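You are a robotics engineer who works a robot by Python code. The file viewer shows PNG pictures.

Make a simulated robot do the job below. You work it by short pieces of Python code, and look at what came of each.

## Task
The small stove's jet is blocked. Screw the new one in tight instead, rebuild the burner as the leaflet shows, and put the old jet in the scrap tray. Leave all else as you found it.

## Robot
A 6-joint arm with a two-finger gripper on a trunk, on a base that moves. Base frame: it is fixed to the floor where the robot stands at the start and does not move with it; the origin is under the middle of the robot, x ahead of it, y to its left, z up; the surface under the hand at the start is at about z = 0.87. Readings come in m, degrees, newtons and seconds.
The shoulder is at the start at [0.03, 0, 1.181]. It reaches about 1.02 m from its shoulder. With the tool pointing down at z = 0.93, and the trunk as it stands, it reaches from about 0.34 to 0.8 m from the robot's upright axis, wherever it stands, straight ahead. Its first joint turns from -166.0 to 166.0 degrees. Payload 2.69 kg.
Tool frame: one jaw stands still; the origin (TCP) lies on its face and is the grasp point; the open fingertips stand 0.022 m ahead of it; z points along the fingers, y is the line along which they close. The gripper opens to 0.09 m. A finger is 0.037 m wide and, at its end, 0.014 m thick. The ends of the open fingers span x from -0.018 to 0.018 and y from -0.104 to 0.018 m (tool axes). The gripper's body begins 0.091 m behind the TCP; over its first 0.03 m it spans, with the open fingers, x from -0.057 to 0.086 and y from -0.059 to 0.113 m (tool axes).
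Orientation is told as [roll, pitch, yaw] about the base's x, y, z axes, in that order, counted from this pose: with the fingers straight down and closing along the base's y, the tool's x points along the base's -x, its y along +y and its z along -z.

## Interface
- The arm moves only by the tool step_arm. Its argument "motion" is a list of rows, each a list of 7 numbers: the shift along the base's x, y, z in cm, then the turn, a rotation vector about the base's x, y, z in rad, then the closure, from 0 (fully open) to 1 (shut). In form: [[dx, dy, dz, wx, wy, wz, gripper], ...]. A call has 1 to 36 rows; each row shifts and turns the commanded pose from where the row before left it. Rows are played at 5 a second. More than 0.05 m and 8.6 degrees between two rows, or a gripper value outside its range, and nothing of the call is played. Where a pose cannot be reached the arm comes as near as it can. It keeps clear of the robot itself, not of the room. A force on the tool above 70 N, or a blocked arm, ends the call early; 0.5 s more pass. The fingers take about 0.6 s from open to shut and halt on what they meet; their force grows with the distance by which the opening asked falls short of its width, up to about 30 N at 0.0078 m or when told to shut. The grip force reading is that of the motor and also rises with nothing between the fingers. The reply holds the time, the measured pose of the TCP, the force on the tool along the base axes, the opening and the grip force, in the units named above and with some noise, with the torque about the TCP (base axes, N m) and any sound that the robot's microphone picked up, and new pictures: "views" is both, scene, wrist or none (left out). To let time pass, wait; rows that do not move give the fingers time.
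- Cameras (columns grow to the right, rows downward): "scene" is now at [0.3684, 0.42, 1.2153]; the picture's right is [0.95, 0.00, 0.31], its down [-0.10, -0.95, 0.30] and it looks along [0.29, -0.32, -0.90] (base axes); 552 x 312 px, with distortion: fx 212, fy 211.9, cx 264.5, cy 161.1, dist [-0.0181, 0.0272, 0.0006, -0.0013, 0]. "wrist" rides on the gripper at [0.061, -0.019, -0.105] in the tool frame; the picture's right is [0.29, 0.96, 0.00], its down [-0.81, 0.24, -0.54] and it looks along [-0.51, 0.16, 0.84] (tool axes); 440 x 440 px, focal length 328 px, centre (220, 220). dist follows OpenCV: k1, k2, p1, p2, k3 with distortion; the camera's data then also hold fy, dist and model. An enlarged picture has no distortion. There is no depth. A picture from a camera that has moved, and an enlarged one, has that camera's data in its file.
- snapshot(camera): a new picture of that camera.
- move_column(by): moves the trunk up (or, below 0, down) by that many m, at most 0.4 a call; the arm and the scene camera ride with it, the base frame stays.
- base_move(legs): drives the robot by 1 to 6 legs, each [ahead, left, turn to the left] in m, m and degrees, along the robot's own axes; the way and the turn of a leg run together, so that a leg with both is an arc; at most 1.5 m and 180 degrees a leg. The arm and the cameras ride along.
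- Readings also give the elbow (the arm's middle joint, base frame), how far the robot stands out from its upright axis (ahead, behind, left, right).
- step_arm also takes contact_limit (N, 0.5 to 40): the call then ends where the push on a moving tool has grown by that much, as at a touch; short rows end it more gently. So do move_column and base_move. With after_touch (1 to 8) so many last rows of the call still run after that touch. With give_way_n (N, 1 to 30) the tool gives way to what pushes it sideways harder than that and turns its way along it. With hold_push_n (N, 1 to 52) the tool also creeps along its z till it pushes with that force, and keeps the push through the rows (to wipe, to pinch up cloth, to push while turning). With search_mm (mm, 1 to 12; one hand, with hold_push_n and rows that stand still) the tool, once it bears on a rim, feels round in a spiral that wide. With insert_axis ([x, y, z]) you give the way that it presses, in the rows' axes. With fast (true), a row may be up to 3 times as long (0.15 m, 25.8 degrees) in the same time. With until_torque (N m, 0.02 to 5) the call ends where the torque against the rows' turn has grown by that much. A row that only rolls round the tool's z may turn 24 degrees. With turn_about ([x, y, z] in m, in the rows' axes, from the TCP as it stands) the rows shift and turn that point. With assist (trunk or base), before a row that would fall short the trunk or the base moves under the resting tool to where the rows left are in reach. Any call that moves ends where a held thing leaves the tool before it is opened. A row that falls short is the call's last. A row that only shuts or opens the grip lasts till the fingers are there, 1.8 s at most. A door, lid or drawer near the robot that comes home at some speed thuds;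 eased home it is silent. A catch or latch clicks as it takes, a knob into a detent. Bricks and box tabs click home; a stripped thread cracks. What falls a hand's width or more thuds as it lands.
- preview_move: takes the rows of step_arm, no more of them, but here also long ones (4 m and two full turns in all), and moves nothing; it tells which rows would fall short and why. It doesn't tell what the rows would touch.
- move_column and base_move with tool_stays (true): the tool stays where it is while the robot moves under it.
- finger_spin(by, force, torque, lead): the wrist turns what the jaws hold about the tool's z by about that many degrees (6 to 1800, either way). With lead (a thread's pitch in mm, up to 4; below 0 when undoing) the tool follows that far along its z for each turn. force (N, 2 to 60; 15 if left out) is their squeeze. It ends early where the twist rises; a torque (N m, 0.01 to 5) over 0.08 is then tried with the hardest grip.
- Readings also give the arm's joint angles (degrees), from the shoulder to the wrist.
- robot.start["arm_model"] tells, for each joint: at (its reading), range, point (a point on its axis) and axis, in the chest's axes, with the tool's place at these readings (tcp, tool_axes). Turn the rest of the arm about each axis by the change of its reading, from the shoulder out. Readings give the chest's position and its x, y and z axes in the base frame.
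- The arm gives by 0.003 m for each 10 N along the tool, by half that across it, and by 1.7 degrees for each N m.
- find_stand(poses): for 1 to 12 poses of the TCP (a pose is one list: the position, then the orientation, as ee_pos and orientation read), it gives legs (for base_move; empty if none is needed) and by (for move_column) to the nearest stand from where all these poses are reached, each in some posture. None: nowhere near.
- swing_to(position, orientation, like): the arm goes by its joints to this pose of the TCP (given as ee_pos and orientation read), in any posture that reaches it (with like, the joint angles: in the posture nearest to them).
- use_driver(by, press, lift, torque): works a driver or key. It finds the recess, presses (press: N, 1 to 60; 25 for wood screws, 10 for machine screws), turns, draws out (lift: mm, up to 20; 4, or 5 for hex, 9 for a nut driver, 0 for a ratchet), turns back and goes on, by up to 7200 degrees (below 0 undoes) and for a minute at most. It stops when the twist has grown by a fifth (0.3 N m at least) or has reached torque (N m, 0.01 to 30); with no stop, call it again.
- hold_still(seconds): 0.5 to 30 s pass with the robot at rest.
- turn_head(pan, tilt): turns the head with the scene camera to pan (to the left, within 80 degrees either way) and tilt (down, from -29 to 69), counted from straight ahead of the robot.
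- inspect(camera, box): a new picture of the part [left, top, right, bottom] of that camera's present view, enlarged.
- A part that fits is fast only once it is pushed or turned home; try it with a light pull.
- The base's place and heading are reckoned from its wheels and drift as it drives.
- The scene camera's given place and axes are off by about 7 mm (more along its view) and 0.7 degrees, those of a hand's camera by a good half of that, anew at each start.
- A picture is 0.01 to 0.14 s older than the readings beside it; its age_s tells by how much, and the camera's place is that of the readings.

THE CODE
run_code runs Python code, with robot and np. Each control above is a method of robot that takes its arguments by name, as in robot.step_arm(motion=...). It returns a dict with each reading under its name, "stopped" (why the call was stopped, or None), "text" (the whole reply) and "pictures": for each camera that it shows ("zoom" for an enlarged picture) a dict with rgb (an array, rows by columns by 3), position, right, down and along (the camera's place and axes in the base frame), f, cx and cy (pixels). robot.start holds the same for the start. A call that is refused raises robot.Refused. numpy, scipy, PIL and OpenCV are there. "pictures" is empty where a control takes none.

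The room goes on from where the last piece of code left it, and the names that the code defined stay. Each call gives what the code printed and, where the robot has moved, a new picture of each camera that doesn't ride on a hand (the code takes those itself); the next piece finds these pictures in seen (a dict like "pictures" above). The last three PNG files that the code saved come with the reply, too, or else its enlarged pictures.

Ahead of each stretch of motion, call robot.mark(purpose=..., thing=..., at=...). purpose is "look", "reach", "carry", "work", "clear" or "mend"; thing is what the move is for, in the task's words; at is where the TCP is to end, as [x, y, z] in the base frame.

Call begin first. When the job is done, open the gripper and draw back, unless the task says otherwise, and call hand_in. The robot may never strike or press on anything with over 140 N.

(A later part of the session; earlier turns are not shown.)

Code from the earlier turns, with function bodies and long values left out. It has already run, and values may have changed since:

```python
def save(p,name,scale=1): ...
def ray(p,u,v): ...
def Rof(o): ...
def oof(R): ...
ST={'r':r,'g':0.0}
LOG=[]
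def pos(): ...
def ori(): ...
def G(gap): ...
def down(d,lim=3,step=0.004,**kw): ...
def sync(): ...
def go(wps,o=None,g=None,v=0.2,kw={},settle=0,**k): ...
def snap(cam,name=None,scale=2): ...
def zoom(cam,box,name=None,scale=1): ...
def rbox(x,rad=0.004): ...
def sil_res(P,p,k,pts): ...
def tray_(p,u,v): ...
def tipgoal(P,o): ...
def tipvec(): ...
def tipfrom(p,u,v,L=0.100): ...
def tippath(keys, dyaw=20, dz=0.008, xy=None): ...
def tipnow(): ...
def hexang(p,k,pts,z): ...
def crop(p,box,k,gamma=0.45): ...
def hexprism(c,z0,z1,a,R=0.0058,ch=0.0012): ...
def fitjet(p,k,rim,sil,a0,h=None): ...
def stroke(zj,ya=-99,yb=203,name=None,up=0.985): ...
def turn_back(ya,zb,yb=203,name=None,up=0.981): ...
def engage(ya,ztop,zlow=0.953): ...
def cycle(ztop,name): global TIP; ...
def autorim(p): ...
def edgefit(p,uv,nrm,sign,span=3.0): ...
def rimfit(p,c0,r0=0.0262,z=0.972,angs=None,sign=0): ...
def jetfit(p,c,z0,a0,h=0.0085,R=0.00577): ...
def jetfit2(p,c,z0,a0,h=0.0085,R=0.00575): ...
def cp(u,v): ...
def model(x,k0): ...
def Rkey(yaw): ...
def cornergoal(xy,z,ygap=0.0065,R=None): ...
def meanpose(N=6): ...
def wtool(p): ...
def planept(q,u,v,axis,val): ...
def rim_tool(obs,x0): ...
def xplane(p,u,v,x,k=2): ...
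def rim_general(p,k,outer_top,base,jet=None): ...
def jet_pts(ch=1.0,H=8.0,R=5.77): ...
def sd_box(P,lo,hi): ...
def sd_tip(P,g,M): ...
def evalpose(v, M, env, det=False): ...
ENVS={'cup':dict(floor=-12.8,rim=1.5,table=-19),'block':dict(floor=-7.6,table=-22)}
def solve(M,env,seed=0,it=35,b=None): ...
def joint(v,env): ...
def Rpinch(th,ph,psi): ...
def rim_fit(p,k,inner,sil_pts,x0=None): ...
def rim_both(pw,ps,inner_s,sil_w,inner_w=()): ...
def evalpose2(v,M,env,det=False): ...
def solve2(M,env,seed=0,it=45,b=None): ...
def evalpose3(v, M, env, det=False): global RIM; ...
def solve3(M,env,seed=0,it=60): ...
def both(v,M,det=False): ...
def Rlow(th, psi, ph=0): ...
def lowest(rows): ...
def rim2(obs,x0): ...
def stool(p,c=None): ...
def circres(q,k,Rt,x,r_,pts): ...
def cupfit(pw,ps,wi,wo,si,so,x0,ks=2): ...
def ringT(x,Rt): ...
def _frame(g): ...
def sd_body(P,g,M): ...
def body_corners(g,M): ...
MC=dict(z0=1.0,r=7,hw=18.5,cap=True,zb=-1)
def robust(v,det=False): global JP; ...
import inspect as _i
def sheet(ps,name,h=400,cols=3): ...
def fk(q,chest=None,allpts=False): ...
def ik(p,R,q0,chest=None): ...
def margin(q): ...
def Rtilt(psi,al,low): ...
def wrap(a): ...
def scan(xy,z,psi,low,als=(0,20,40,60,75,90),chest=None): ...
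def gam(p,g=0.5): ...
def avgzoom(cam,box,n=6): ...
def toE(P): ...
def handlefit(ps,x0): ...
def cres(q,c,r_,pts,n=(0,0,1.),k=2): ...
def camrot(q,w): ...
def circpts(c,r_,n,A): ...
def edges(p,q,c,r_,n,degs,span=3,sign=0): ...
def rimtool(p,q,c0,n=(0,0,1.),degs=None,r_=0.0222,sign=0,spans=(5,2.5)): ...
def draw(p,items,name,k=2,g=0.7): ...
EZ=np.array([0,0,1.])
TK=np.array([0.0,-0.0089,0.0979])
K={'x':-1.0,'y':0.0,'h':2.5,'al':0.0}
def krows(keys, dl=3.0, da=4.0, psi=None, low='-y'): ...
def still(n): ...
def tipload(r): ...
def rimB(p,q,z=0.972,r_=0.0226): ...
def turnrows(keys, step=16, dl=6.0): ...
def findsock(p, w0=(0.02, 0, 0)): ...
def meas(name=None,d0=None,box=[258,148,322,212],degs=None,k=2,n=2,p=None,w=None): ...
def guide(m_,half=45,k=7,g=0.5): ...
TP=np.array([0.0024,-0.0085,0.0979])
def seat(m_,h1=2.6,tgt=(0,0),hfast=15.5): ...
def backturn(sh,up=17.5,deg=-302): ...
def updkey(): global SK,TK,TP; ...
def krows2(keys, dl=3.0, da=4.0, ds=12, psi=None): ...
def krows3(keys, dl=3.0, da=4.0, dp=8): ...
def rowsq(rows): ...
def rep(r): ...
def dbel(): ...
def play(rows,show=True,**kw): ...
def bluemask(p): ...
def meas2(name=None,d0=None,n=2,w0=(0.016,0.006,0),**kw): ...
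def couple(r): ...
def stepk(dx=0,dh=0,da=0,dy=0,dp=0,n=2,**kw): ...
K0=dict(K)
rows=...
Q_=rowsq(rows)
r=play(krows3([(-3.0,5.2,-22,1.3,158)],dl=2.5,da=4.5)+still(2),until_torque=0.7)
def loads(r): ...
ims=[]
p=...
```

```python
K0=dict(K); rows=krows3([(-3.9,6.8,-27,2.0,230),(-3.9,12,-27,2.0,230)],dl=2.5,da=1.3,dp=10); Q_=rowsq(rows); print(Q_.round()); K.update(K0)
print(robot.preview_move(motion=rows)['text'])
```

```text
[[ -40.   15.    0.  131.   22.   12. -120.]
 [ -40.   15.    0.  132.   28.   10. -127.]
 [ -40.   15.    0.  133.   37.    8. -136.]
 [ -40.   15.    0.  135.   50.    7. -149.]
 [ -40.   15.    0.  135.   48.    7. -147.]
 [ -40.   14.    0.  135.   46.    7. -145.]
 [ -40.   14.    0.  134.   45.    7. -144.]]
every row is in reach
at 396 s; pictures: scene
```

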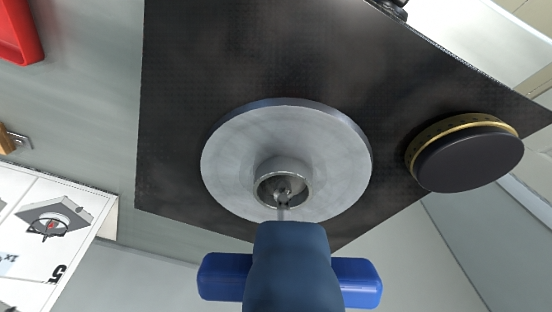

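```python
ims=[]; p=stepk(dh=-2.6,dy=0.8); p=stepk(da=-4.5,dx=-0.7,dh=0.3); last=0
for i in range(6):
    fa,fs,fz=loads(p['r'])
    p=stepk(dh=1.2 if i else 2.0,dx=np.clip(0.4*(fa-0.4*fz),-0.6,0.6),dy=np.clip(0.5*fs,-0.7,0.7)); fz=loads(p['r'])[2]
    if -fz>11 or -fz<last-1.5: break
    last=-fz
print(K,p['r']['joint angles'],p['r']['finger_gap']); sheet([gam(p,0.55) for p in ims],'sheet1.png',h=290,cols=3)
```

```text
force along lean 0.9 side 1.9 up 3.1 | torque about side 0.16, lean -0.16, z 0.09
   couple 0.21 tcp z 1.0524 None
force along lean 0.9 side 2.8 up 2.9 | torque about side 0.17, lean -0.25, z 0.16
   couple 0.24 tcp z 1.0491 None
force along lean -1.7 side 3.1 up -1.5 | torque about side 0.18, lean -0.24, z 0.12
   couple 0.24 tcp z 1.0491 None
force along lean -2.1 side 1.5 up -2.9 | torque about side 0.23, lean -0.16, z 0.07
   couple 0.26 tcp z 1.0492 None
force along lean -0.9 side 1.4 up -3.4 | torque about side 0.32, lean -0.13, z 0.06
   couple 0.23 tcp z 1.0496 None
force along lean -2.7 side 0.5 up -6.3 | torque about side 0.32, lean -0.03, z 0.01
   couple 0.23 tcp z 1.0493 None
force along lean -2.8 side -0.9 up -6.3 | torque about side 0.29, lean -0.02, z 0.02
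   couple 0.21 tcp z 1.0496 None
force along lean -0.1 side -0.1 up -1.4 | torque about side -0.04, lean -0.00, z -0.02
   couple -0.10 tcp z 1.0537 None
{'x': np.float64(-4.678566902485496), 'y': np.float64(4.997295412469357), 'h': np.float64(13.996333333333332), 'al': np.float64(-26.5), 'sp': 0, 'psi': np.float64(230.0)} [-40.6, 14.0, 0.0, 133.9, 33.8, 7.3, -131.9] 0.0169
at 402 s; pictures: scene, sheet1.png
```

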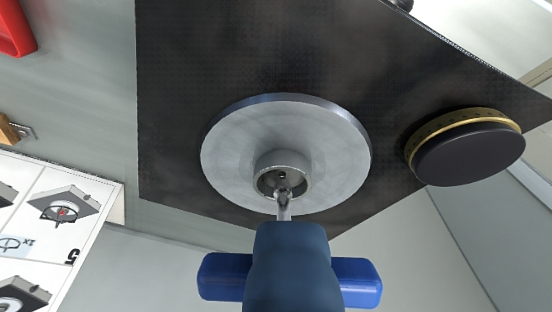

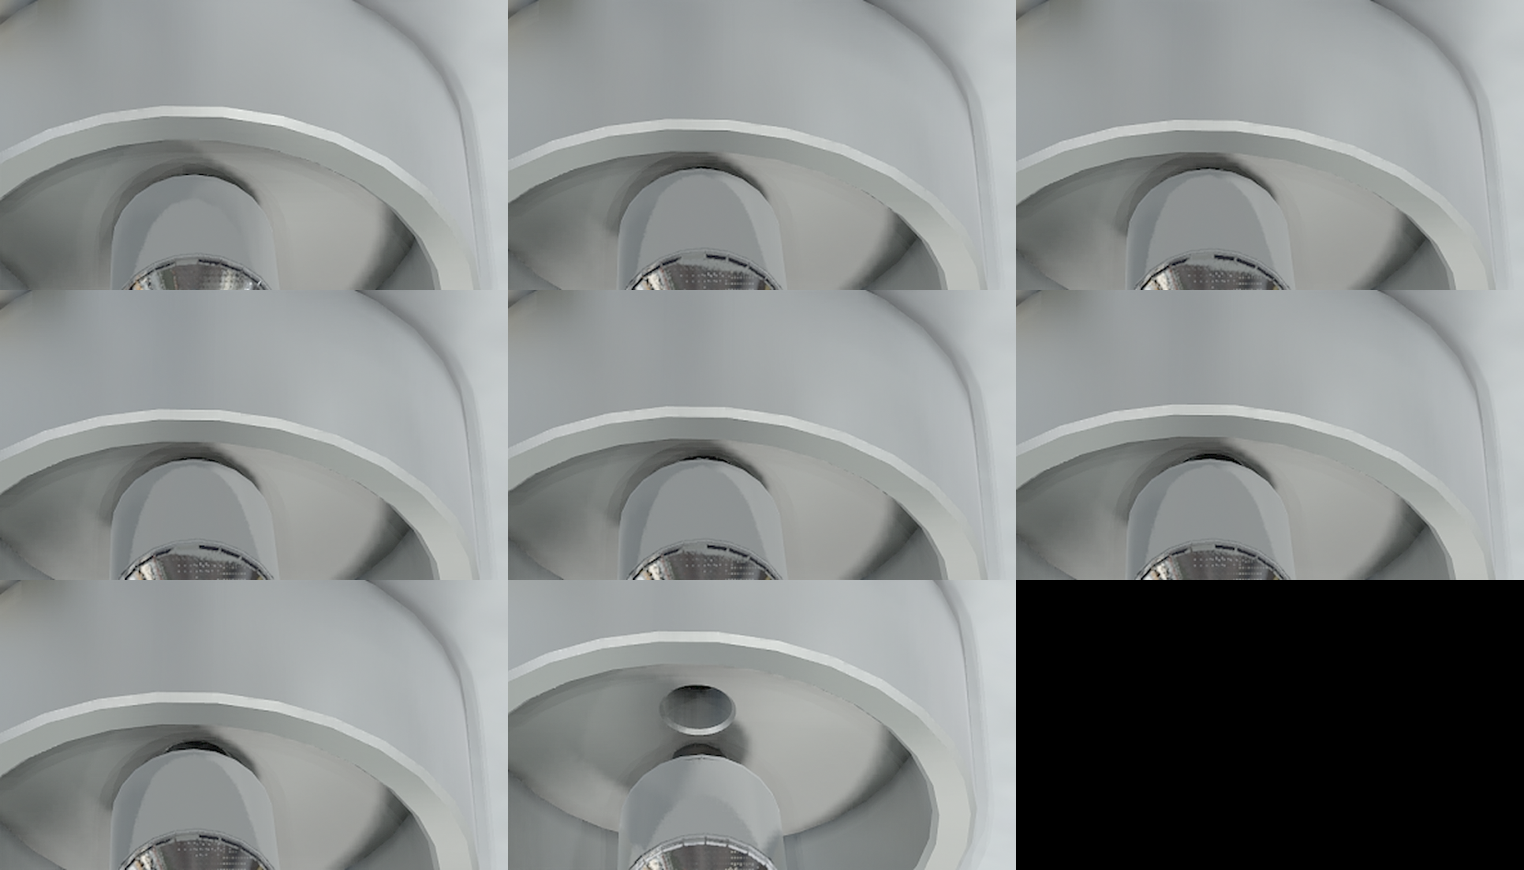

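```python
pA=avgzoom('scene',[262,168,308,194],8); crop(pA,[60,0,460,315],3,0.45).save('c1.png')
m52=meas2('m52.png',d0=np.array([0.003,0.004,-0.002]),w0=(0.004,0.02,0),box=[250,150,320,215],n=4); Wk=snap('wrist','wk.png',2)
```

```text
mouth from cup centre: e1 1.0  e2 1.6  above floor 13.7 mm  (res 0.08) w [0.0041 0.0292]
at 402 s; pictures: c1.png, m52.png, wk.png
```

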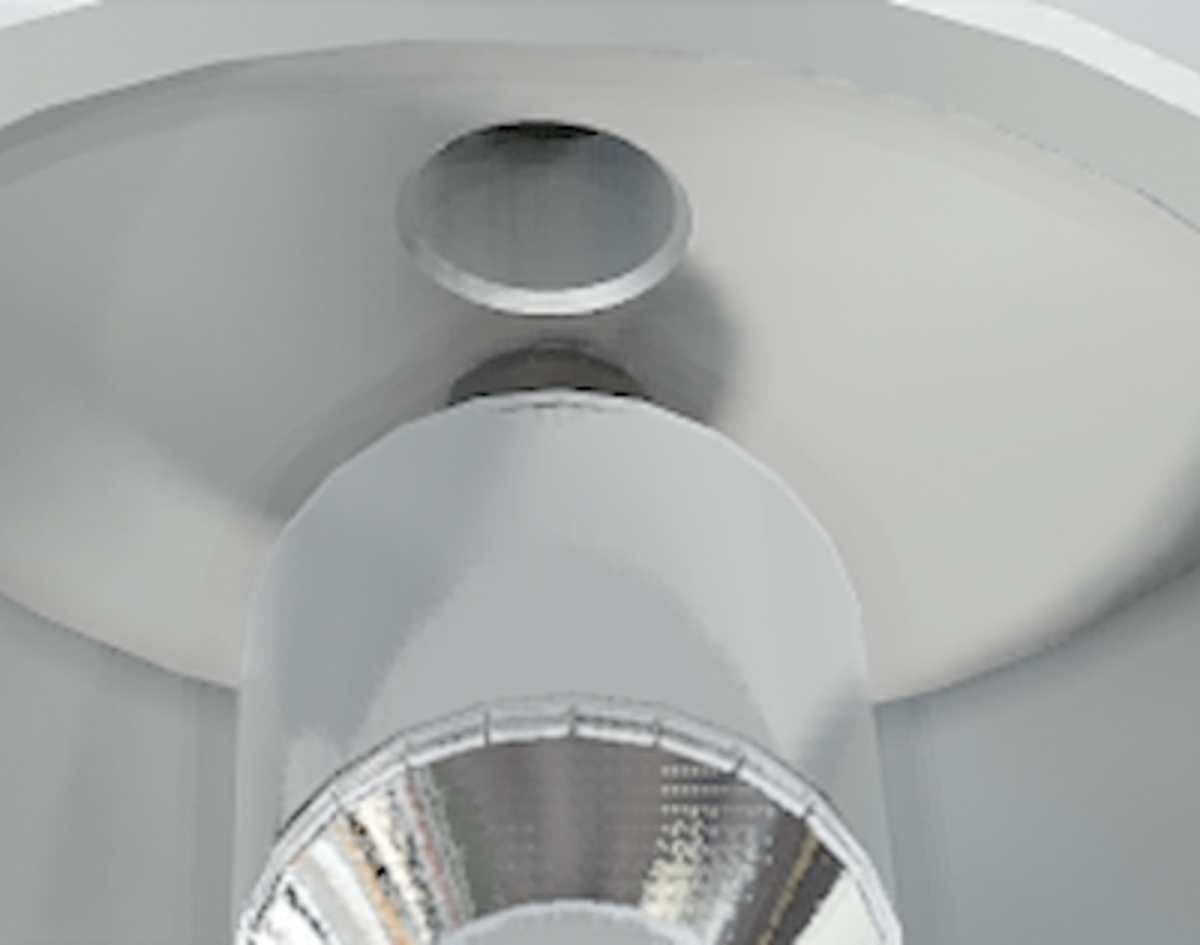

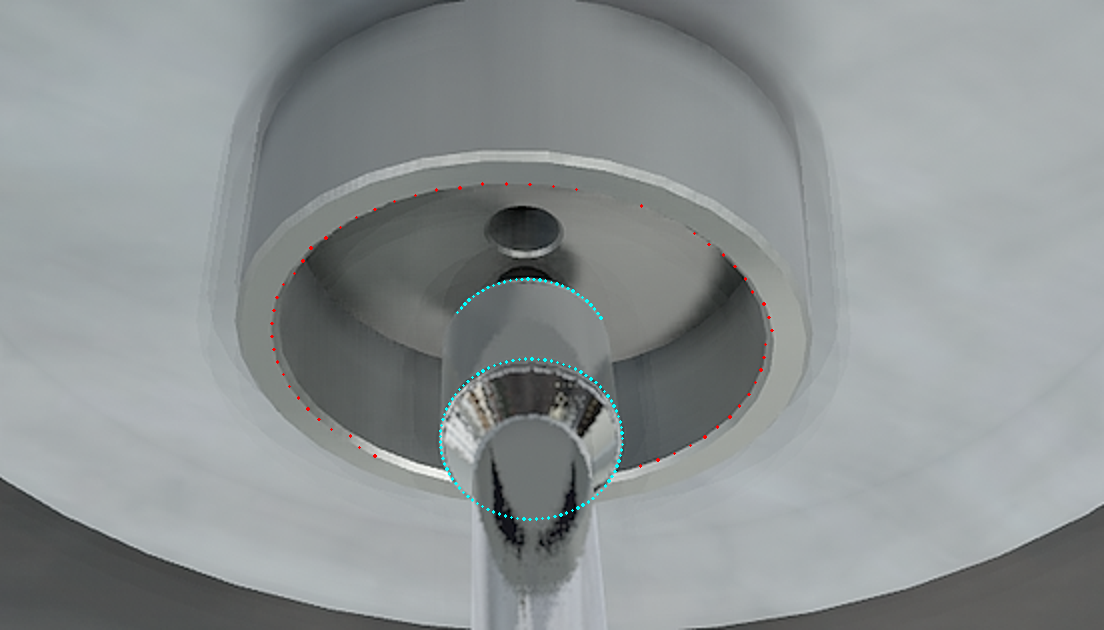

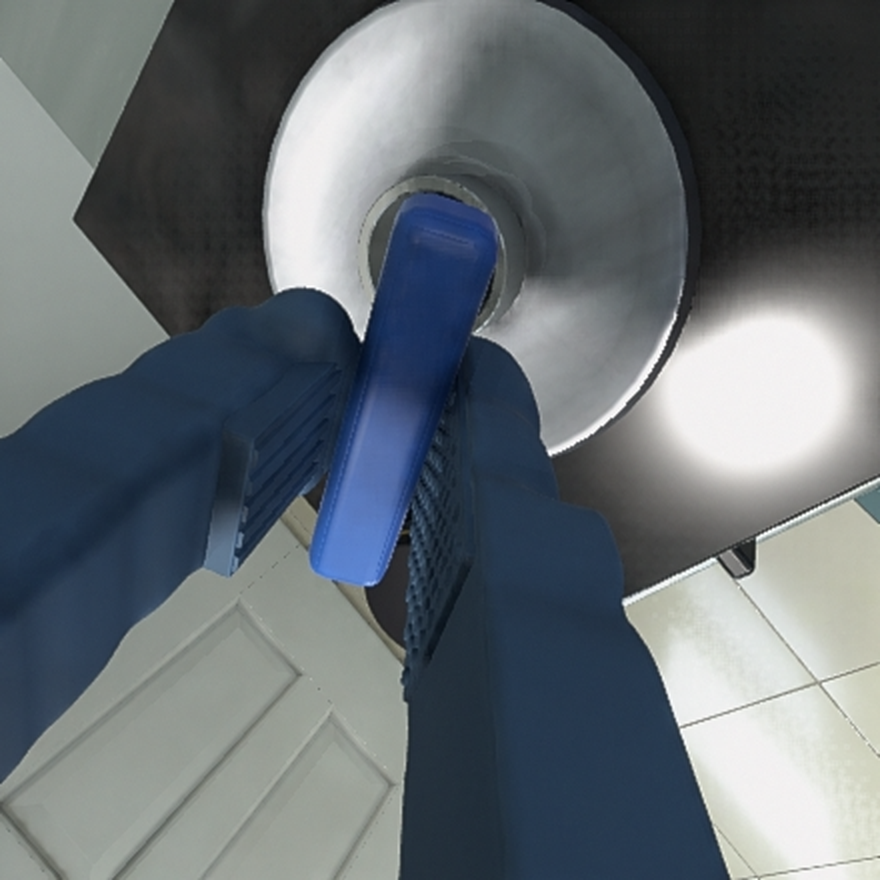

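```python
TK[0]=TP[0]=0.005; K.update(x=-4.5,h=10.4,y=0.0)
robot.mark(purpose='carry',thing='old jet: keep it in the socket',at=[0.405,0.335,1.055])
r=play(krows3([(-5.6,7.8,-26,0,230),(-7.0,5.6,-16,0,230)],dl=1.0,da=2.5)+still(2),contact_limit=4); rep(r); print(r['joint angles'])
pA=avgzoom('scene',[255,160,315,194],4); save(gam(pA,0.55),'c1.png',2)
```

```text
t: 404.4 | ee_pos: [0.3902, 0.3336, 1.0584] | orientation: [-18.1, -0.4, 140.2] | wrist_force: [0.3, 0.5, 0.9] | wrist_torque: [-0.02, -0.05, -0.02] | finger_gap: 0.0169 | finger_force: 30.4 | joint angles: [-41.4, 16.7, 0.0, 125.6, 9.0, 20.1, -106.8] | stopped: stopped in row 8: the force on the tool changed by as much as was asked; the commanded pose now lies on the row's line, as far along as the tool got
   > joints allow a turn about the tool's z of: [280.0, -60.0]
   > stopped in row 8: the force on the tool changed by as much as was asked; the commanded pose now lies on the row's line, as far along as the tool got
force along lean -0.6 side 0.1 up 1.8 | torque about side -0.02, lean 0.05, z -0.02
[-41.4, 16.7, 0.0, 125.6, 9.0, 20.1, -106.8]
at 404 s; pictures: scene, c1.png
```

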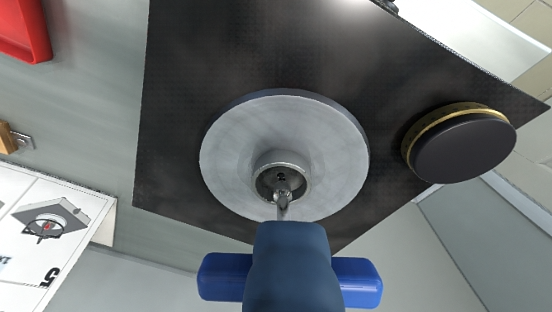

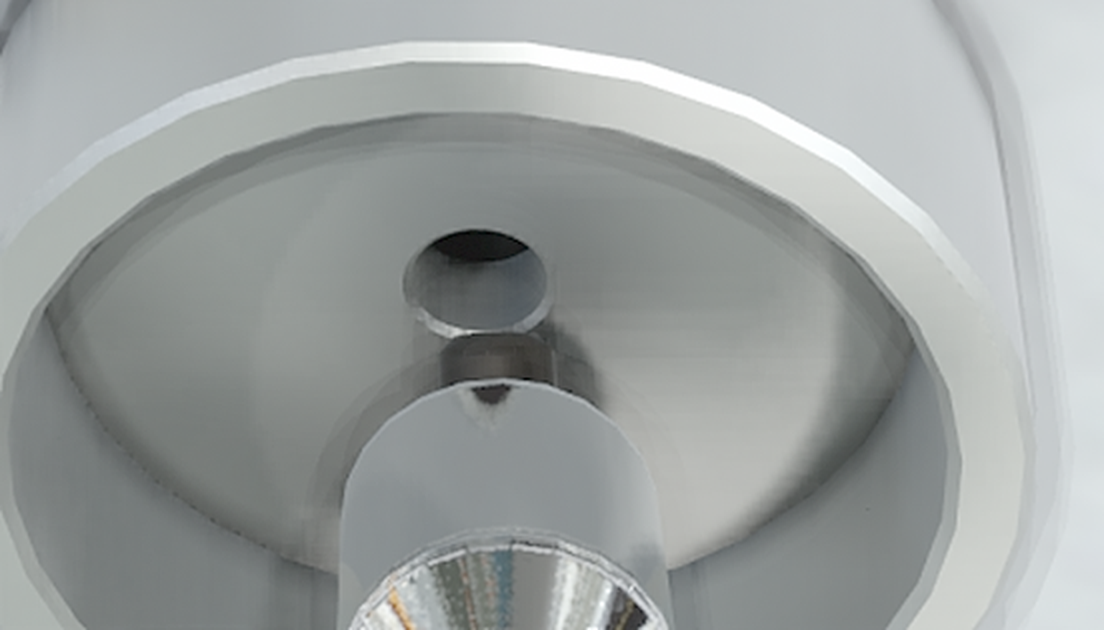

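```python
pB=avgzoom('scene',[264,170,300,190],8); crop(pB,[100,20,460,315],3,0.4).save('c1.png')
m53=meas2('m53.png',d0=np.array([0.003,0.004,-0.002]),w0=(0.004,0.025,0),box=[250,150,320,215],n=4); Wk=snap('wrist'); 
ZWk=avgzoom('wrist',[170,80,270,180],4); save(gam(ZWk,0.6),'wk.png',2)
```

```text
mouth from cup centre: e1 2.9  e2 3.5  above floor 12.7 mm  (res 0.08) w [0.0122 0.0305]
at 404 s; pictures: c1.png, m53.png, wk.png
```

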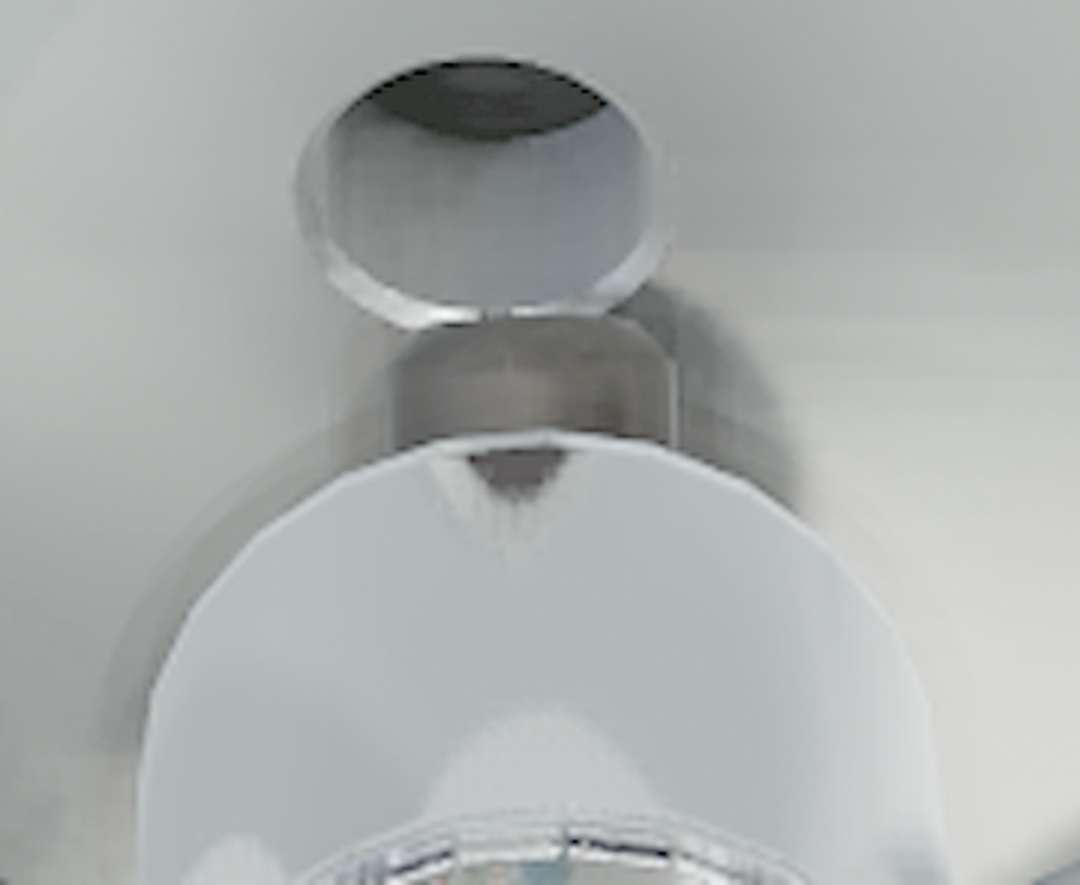

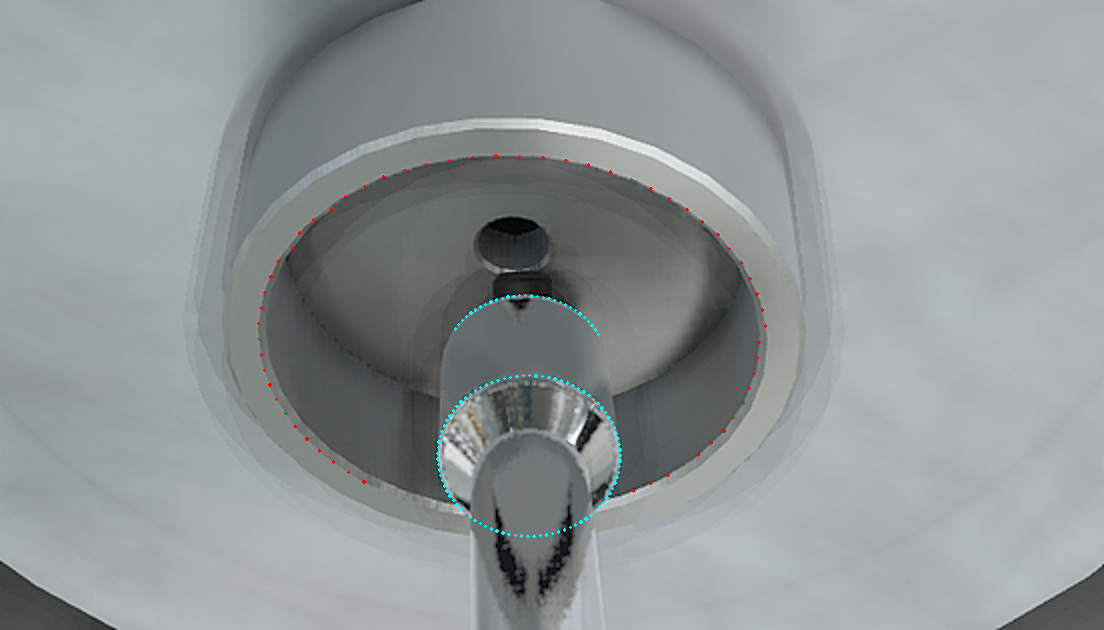

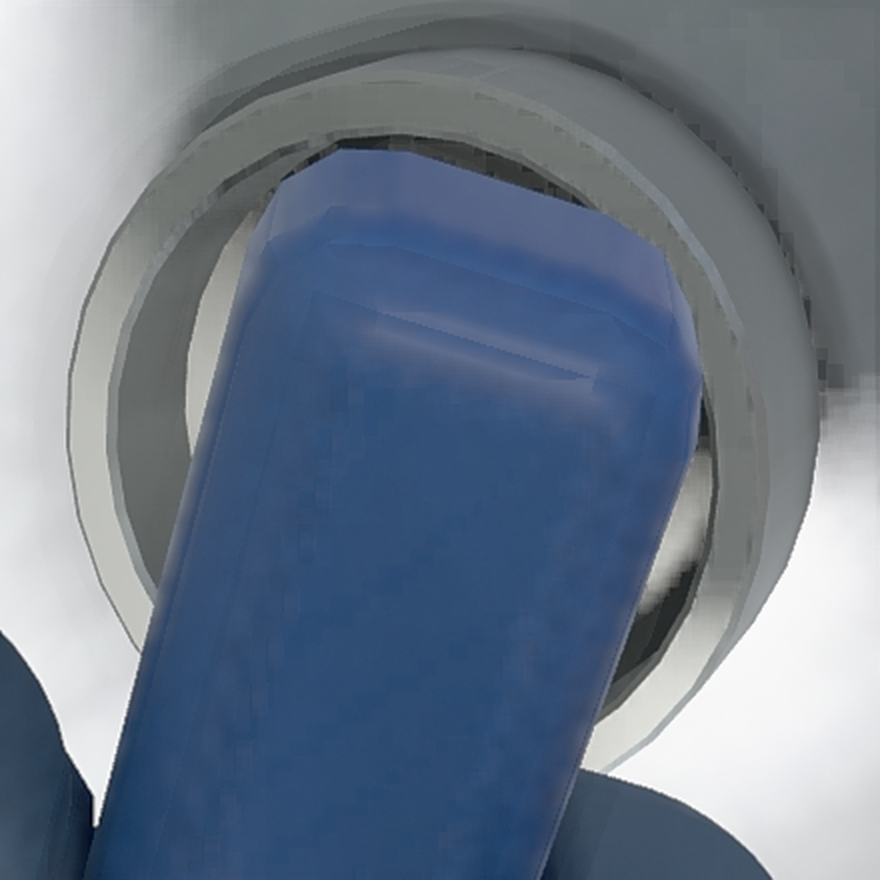

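```python
K.update(x=-6.0,h=10.2,al=-18.1,y=0)
robot.mark(purpose='mend',thing='old jet: draw it to the wall of the cup',at=[0.395,0.34,1.058])
r=play(krows3([(-11.2,10.0,-18,0,230)],dl=1.5),contact_limit=4); print(r['wrist_force'])
if r['stopped']: K.update(al=ori()[0])
r=play(krows3([(-10,14,-18,0,230),(-6,32,-14,0,230)],dl=5)+still(1))
pB=avgzoom('scene',[245,140,325,200],4); save(gam(pB,0.5),'c1.png',2)
```

```text
t: 405.7 | ee_pos: [0.3937, 0.3376, 1.0597] | orientation: [-18.1, -0.4, 140.2] | wrist_force: [-0.2, -0.1, -1.1] | wrist_torque: [0.01, 0.06, 0.0] | finger_gap: 0.0169 | finger_force: 30.2 | joint angles: [-41.5, 17.3, 0.0, 124.6, 8.8, 20.5, -106.4]
   > joints allow a turn about the tool's z of: [280.0, -60.0]
[-0.2, -0.1, -1.1]
t: 407.1 | ee_pos: [0.3942, 0.3389, 1.0833] | orientation: [-14.0, -0.4, 140.1] | wrist_force: [0.1, -0.5, -0.6] | wrist_torque: [-0.03, 0.01, 0.02] | finger_gap: 0.0169 | finger_force: 29.6 | joint angles: [-41.8, 16.1, 0.0, 120.2, 5.0, 29.8, -102.3]
   > joints allow a turn about the tool's z of: [270.0, -70.0]
at 407 s; pictures: scene, c1.png
```

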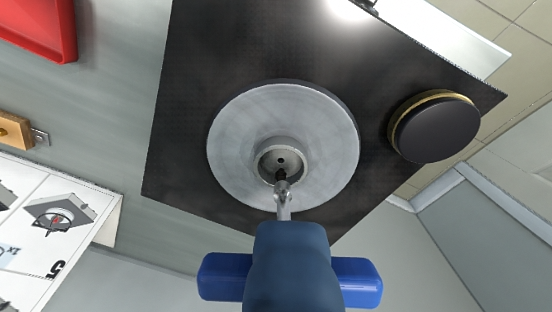

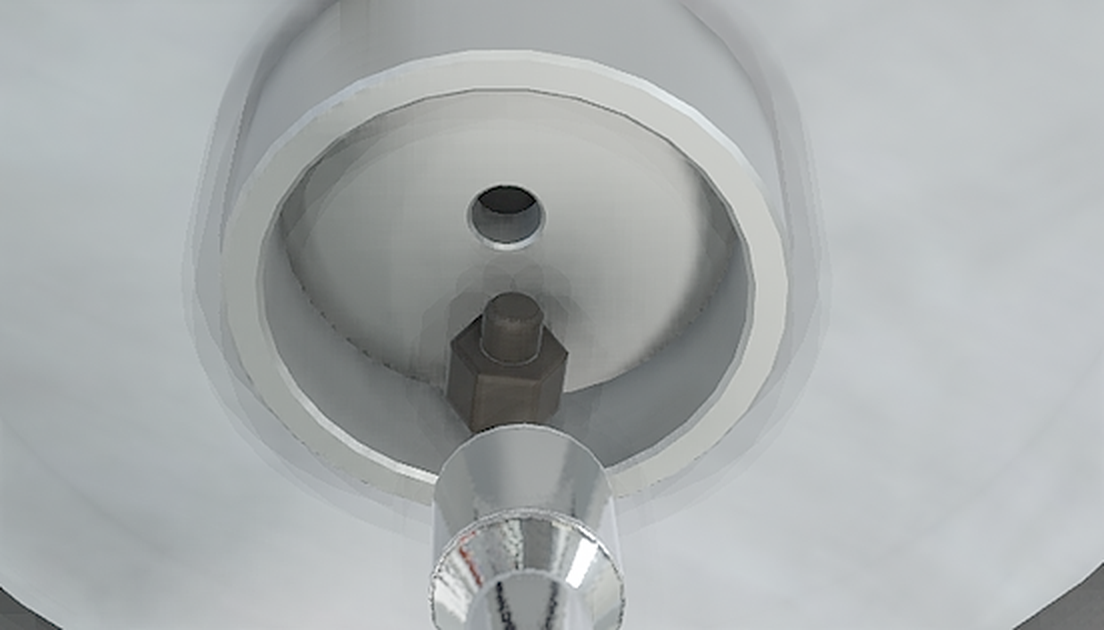

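```python
pJ=avgzoom('scene',[262,154,300,188],8); crop(pJ,[130,0,430,315],3,0.45).save('c1.png')
p=avgzoom('scene',[250,138,314,196],4); m54=meas('m54.png',d0=np.array([0.005,0.006,0.018]),p=p,w=[0.012,0.025,0]); print(ori(),pJ['f'])
```

```text
mouth from cup centre: e1 4.0  e2 5.4  above floor 36.0 mm  (res 0.05) w [0.012 0.025]
[-14.0378  -0.5041 140.1852] 1959.6
at 407 s; pictures: c1.png, m54.png
```

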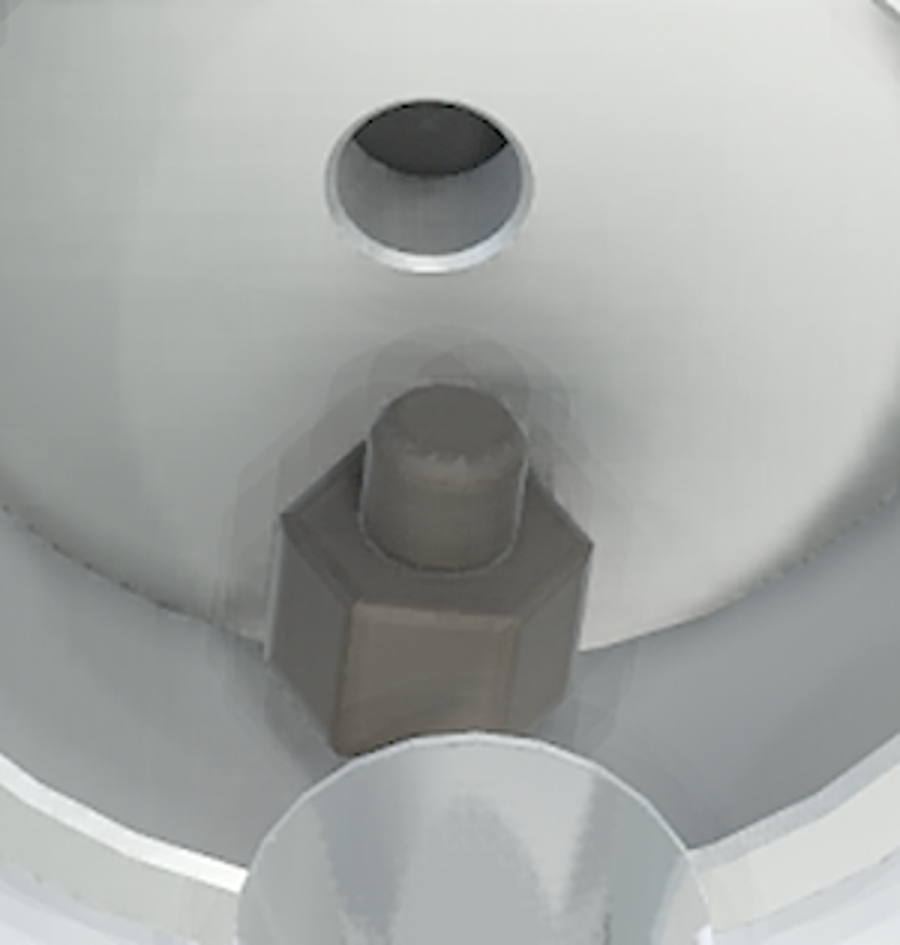

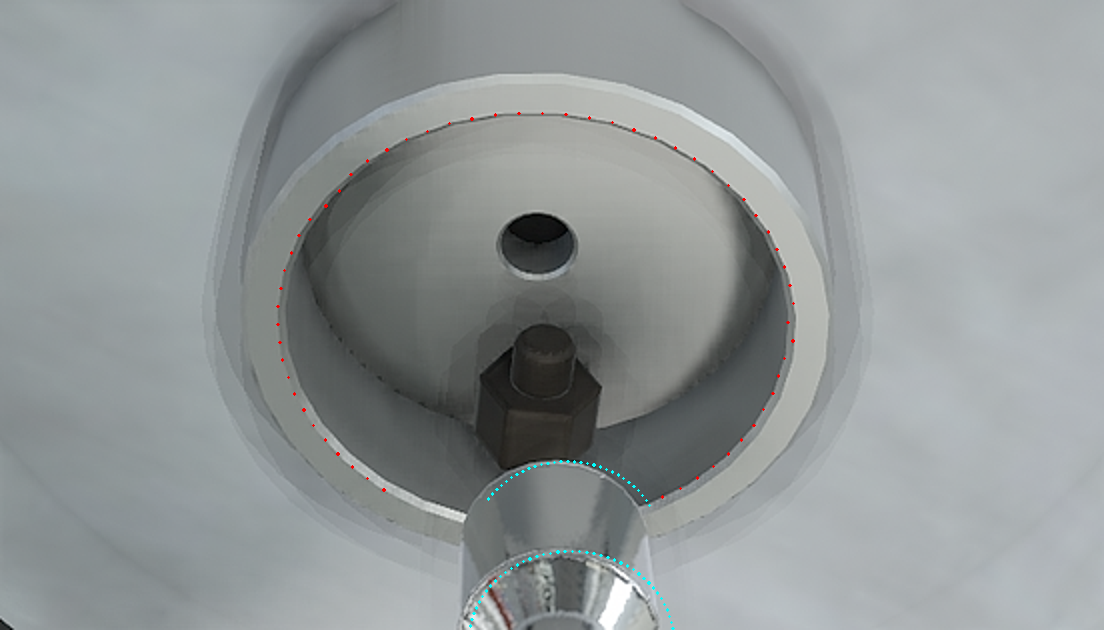

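```python
q=camrot(stool(pJ),[0.012,0.025,0]); R=Rof(m54['o']); c=m54['c']
def cupxy(q,R,c,u,v,z):
    # point of a picture on the level z (mm above the rim's level minus 14), relative to the cup's axis, base axes
    o,d=ray(q,u,v); o=R@(o-c); d=R@d; t=((z-14)/1000-o[2])/d[2]; return (o+d*t)[:2]*1000
P=lambda u,v,z: cupxy(q,R,c,130+u/3,v/3,z)
for z in (0,-0.5,-1): print('hole at z',z,P(430,186,z).round(1),'dia',np.linalg.norm(P(325,184,z)-P(535,186,z)).round(1),np.linalg.norm(P(335,186,z)-P(523,186,z)).round(1))
pts={'tip':(446,415,5),'shank base':(441,515,5),'cornerL':(281,516,5),'cornerR':(594,545,5),'topL0':(352,602,10),'topR0':(521,620,10),'topL1':(333,745,10),'wallfoot':(640,636,0)}
W_={k:P(*v) for k,v in pts.items()}
for k,v in W_.items(): print(k,v.round(1),'r',np.hypot(*v).round(1),'az',np.degrees(np.arctan2(v[1],v[0])).round(0))
print('corners',np.linalg.norm(W_['cornerL']-W_['cornerR']),'shank',np.linalg.norm(W_['tip']-(W_['cornerL']+W_['cornerR'])/2),'side',np.linalg.norm(W_['topL0']-W_['topL1']),'dia',np.linalg.norm(P(362,490,5)-P(524,495,5)))
```

```text
hole at z 0 [-0.5  0.4] dia 7.7 6.9
hole at z -0.5 [-0.3  0.7] dia 7.8 6.9
hole at z -1 [-0.1  1. ] dia 7.8 7.0
tip [3.2 6.2] r 7.0 az 63.0
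shank base [6.2 9.7] r 11.5 az 58.0
cornerL [10.9  6.1] r 12.5 az 29.0
cornerR [ 2.5 14.3] r 14.5 az 80.0
topL0 [8.9 7.9] r 11.9 az 42.0
topR0 [ 4.5 12.3] r 13.1 az 70.0
topL1 [13.6 12.8] r 18.7 az 43.0
wallfoot [ 5.8 22.1] r 22.8 az 75.0
corners 11.74636318691192 shank 5.331452001251082 side 6.766929784955166 dia 6.015548759529001
at 407 s; pictures: none, as the robot has not moved
```

```python
TIP=np.array([0.005,-0.0087,0.0977]); PIV=np.array([0.001,-0.0087,0.003]); STAND=np.array([0.7464,0.050])
Rs=Rkey(113.6); ps=np.r_[STAND,0.9155+0.0105]-Rs@TIP; print(ps,oof(Rs))
robot.mark(purpose='carry',thing='socket key back to its stand',at=[float(v) for v in ps-[0,0,0.04]])
sync(); r=go([ST['cmd']+[0.03,-0.02,0.025],ps+[-0.03,0.02,0.05],ps+[0,0,0.02],ps],o=oof(Rs),v=0.25,ospan=(0,0.8),settle=1)
pS1=avgzoom('scene',[245,145,325,205],3); save(gam(pS1,0.7),'c1.png',2)
```

```text
[0.7381 0.0473 1.0238] [  0.      -2.4187 113.6   ]
t: 410.9 | ee_pos: [0.7406, 0.0474, 1.0237] | orientation: [0.3, -2.2, 113.9] | wrist_force: [-0.3, 1.0, -0.1] | wrist_torque: [-0.04, 0.03, 0.0] | finger_gap: 0.0169 | finger_force: 29.7 | joint angles: [-3.2, 54.7, 0.0, 59.6, 2.1, 66.5, -111.4]
   > joints allow a turn about the tool's z of: [280.0, -60.0]
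  cmd [0.7381 0.0473 1.0238] cam pose [0.7394 0.0467 1.0229] [  0.2149  -2.1847 113.8224]
at 411 s; pictures: scene, c1.png
```

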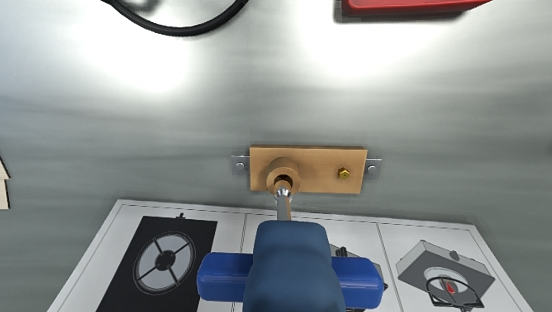

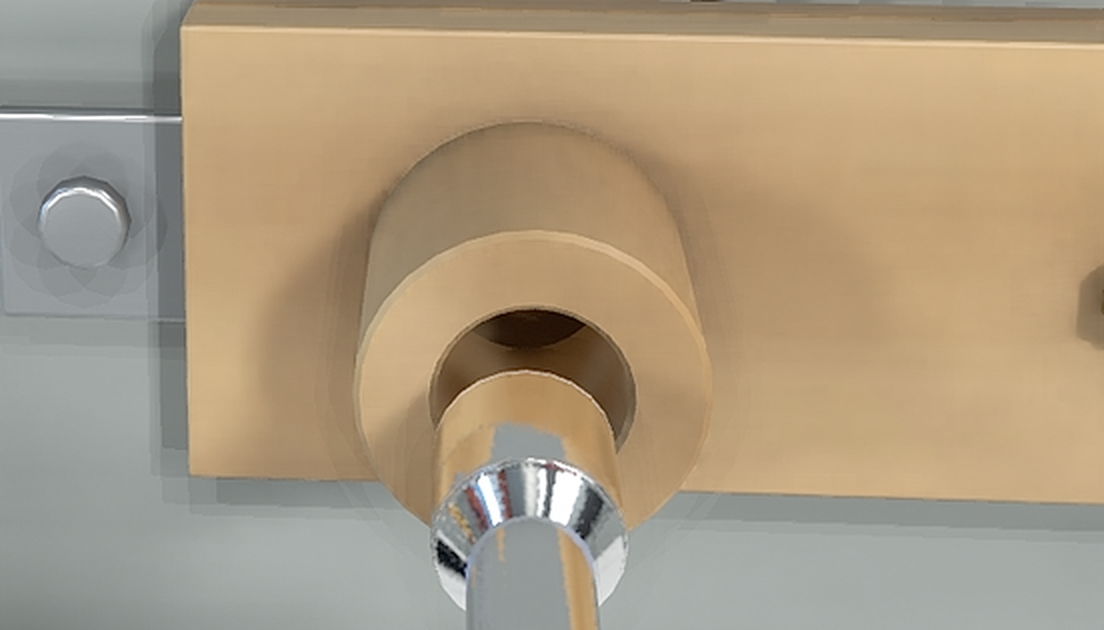

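```python
c0=ST['cmd']+np.array([-0.4,0.916,0])*0.0007
r=go([c0+[0,0,-0.005],c0+[0,0,-0.043]],v=0.05,blend=0.002,kw=dict(contact_limit=4.5))
```

```text
t: 412.1 | ee_pos: [0.7386, 0.0473, 1.016] | orientation: [0.4, -2.2, 113.8] | wrist_force: [-0.3, -0.1, -0.9] | wrist_torque: [0.0, -0.02, 0.0] | finger_gap: 0.0169 | finger_force: 30.5 | joint angles: [-3.2, 54.9, 0.0, 60.5, 2.1, 65.5, -111.5] | stopped: stopped in row 3: the force on the tool changed by as much as was asked; the commanded pose now lies on the row's line, as far along as the tool got
   > joints allow a turn about the tool's z of: [280.0, -60.0]
   > stopped in row 3: the force on the tool changed by as much as was asked; the commanded pose now lies on the row's line, as far along as the tool got
  cmd [0.7386 0.0473 1.016 ] cam pose [0.7369 0.0465 1.0165] [  0.213   -2.2229 113.8391]
at 412 s; pictures: scene
```

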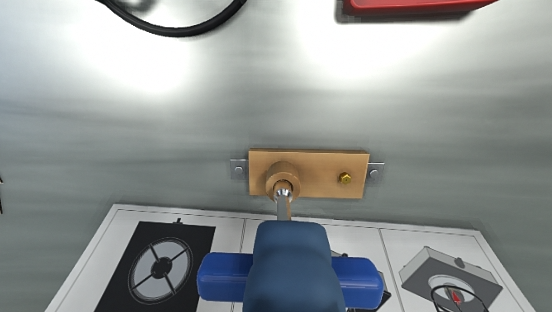

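```python
pS2=avgzoom('scene',[258,165,312,205],3); save(gam(pS2,0.7),'c1.png',2)
```

```text
at 412 s; pictures: c1.png
```

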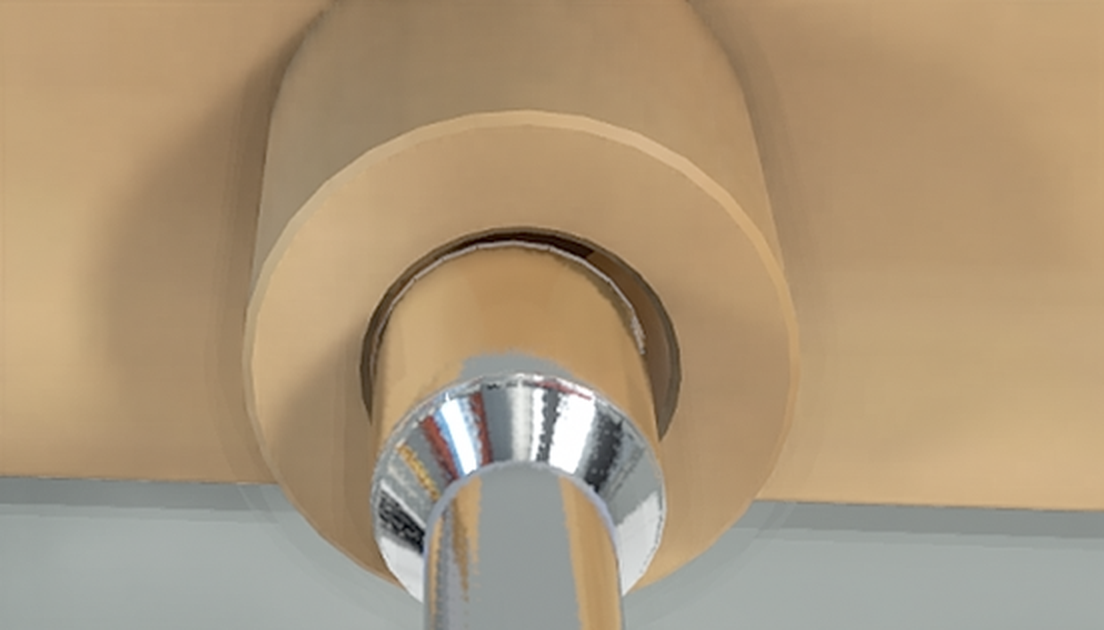

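```python
Rn=Rof(ori()); c0=ST['cmd']-0.0009*Rn[:,0]*[1,1,0]-0.0005*Rn[:,1]*[1,1,0]
r=go([c0,c0+[0,0,-0.036]],v=0.05,blend=0.001,kw=dict(contact_limit=6))
```

```text
t: 413.1 | ee_pos: [0.7391, 0.0476, 1.016] | orientation: [0.3, -2.1, 113.9] | wrist_force: [0.7, 0.4, 1.4] | wrist_torque: [-0.04, -0.1, -0.04] | finger_gap: 0.0169 | finger_force: 29.6 | joint angles: [-3.2, 54.9, 0.0, 60.6, 2.1, 65.3, -111.4] | stopped: stopped in row 2: the force on the tool changed by as much as was asked; the commanded pose now lies on the row's line, as far along as the tool got
   > joints allow a turn about the tool's z of: [280.0, -60.0]
   > stopped in row 2: the force on the tool changed by as much as was asked; the commanded pose now lies on the row's line, as far along as the tool got
  cmd [0.7391 0.0476 1.016 ] cam pose [0.7392 0.0476 1.0166] [  0.1544  -2.0891 113.7429]
at 413 s; pictures: scene
```

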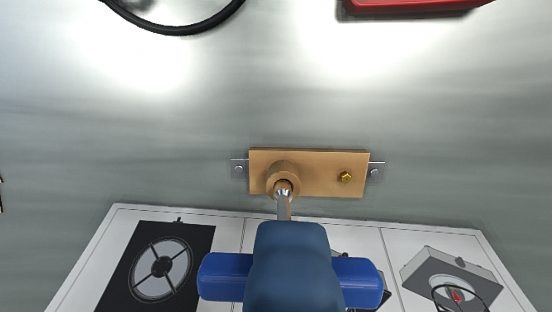

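```python
pS3=avgzoom('scene',[258,165,312,205],3); save(gam(pS3,0.7),'c1.png',2)
```

```text
at 413 s; pictures: c1.png
```

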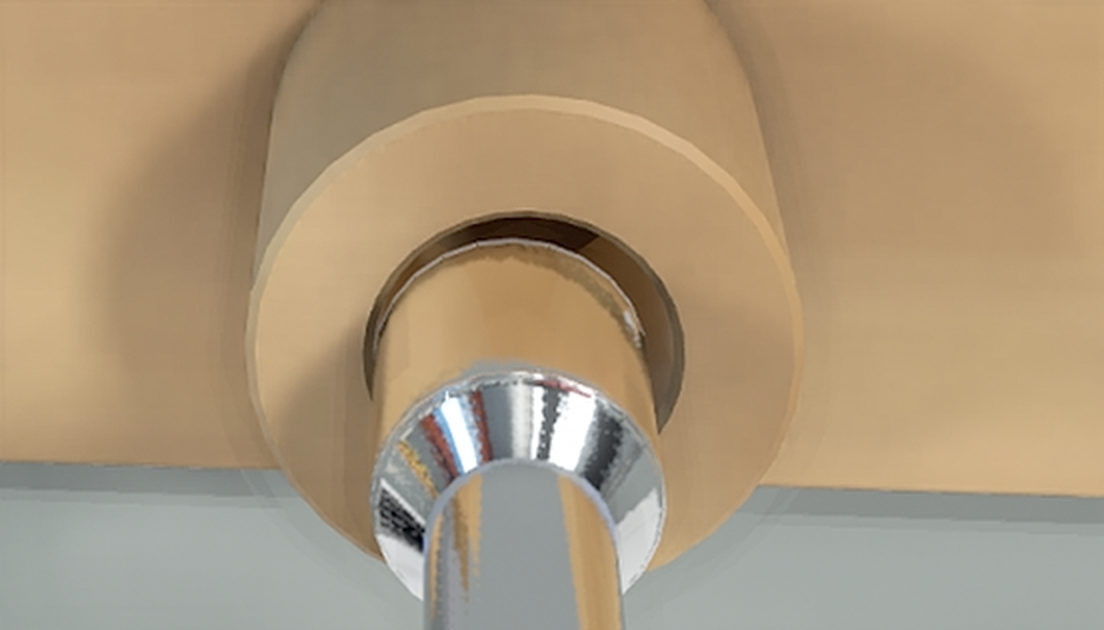

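```python
Rn=Rof(ori()); sh=(-0.0016*Rn[:,0]+0.0003*Rn[:,1])*[1,1,0]
play([[*(sh*100+[0,0,0.1]),0,0,0,1]]+still(1),show=False)
pS4=avgzoom('scene',[258,165,312,205],2); save(gam(pS4,0.7),'c1.png',2)
r=down(0.037,lim=6,step=0.005)
```

```text
t: 415.9 | ee_pos: [0.7384, 0.0485, 0.9836] | orientation: [0.4, -2.0, 113.7] | wrist_force: [-0.5, -1.4, 1.8] | wrist_torque: [-0.17, -0.04, -0.02] | finger_gap: 0.0169 | finger_force: 30.1 | joint angles: [-3.4, 56.9, 0.0, 61.5, 2.1, 62.4, -111.4] | stopped: stopped in row 8: the force on the tool changed by as much as was asked; the commanded pose now lies on the row's line, as far along as the tool got
   > joints allow a turn about the tool's z of: [280.0, -60.0]
   > stopped in row 8: the force on the tool changed by as much as was asked; the commanded pose now lies on the row's line, as far along as the tool got
at 416 s; pictures: scene, c1.png
```

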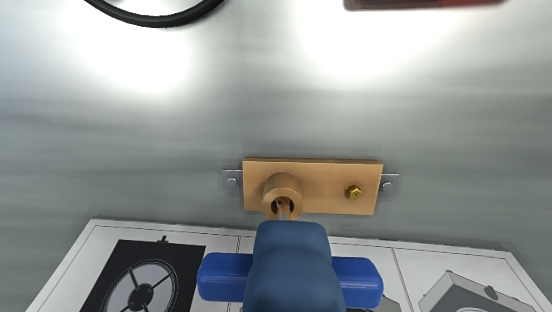

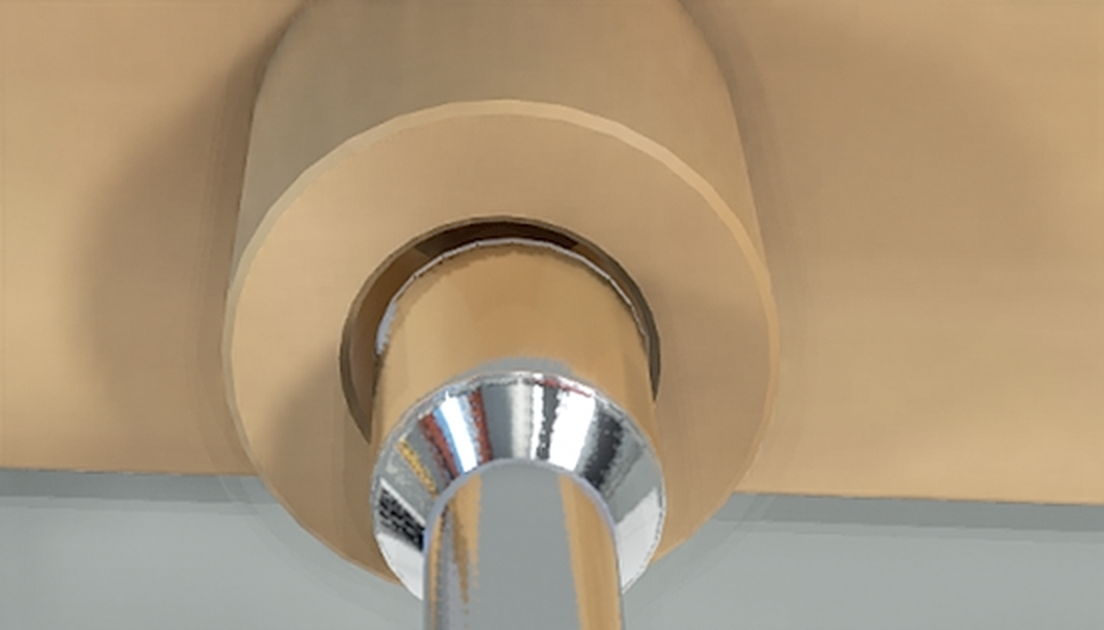

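```python
robot.mark(purpose='clear',thing='socket key',at=[0.735,0.047,1.04])
Rn=Rof(ori()); yv=Rn[:,1]*[1,1,0]; KEYGRASP=(pos().copy(),ori().copy() if hasattr(ori(),'copy') else ori())
play([[0,0,0.05,0,0,0,G(0.032)],[*(yv*0.25),0,0,0,G(0.032)]],show=False)
EP=np.array([0,0,0.0195]); CUP=np.array([0.4142,0.3542]); FLOOR=0.9575
hd=lambda a: np.array([np.cos(np.radians(a)),np.sin(np.radians(a)),0])
pe=np.r_[CUP,FLOOR+0.028]+0.0045*hd(55)-Rof([0,0,145])@EP; print(pe)
robot.mark(purpose='reach',thing='old jet: fixed jaw into the cup behind it',at=[float(v) for v in pe-[0,0,0.028]])
r=go([ST['cmd']+[0,0,0.06],[0.60,0.2,1.06],pe+[0,0,0.035],pe],o=[0,0,145],g=G(0.04),v=0.25,ospan=(0.15,0.85),gspan=(0.2,0.6),settle=1)
pw=avgzoom('wrist',[130,100,310,280],3); save(gam(pw,0.7),'w1.png',2); ph=avgzoom('scene',[220,190,360,300],2); save(gam(ph,0.7),'h1.png',2)
```

```text
[0.4168 0.3579 1.005 ]
t: 420.7 | ee_pos: [0.4164, 0.3595, 1.0094] | orientation: [-0.1, -0.1, 144.9] | wrist_force: [0.7, 0.1, 0.0] | wrist_torque: [-0.05, -0.01, 0.0] | finger_gap: 0.0402 | finger_force: 0.1 | joint angles: [-42.9, 31.9, 0.0, 107.0, 0.2, 40.9, -102.2]
   > joints allow a turn about the tool's z of: [270.0, -70.0]
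  cmd [0.4168 0.3579 1.005 ] cam pose [0.4154 0.3592 1.0081] [ -0.2377  -0.1211 144.9412]
at 421 s; pictures: scene, w1.png, h1.png
```

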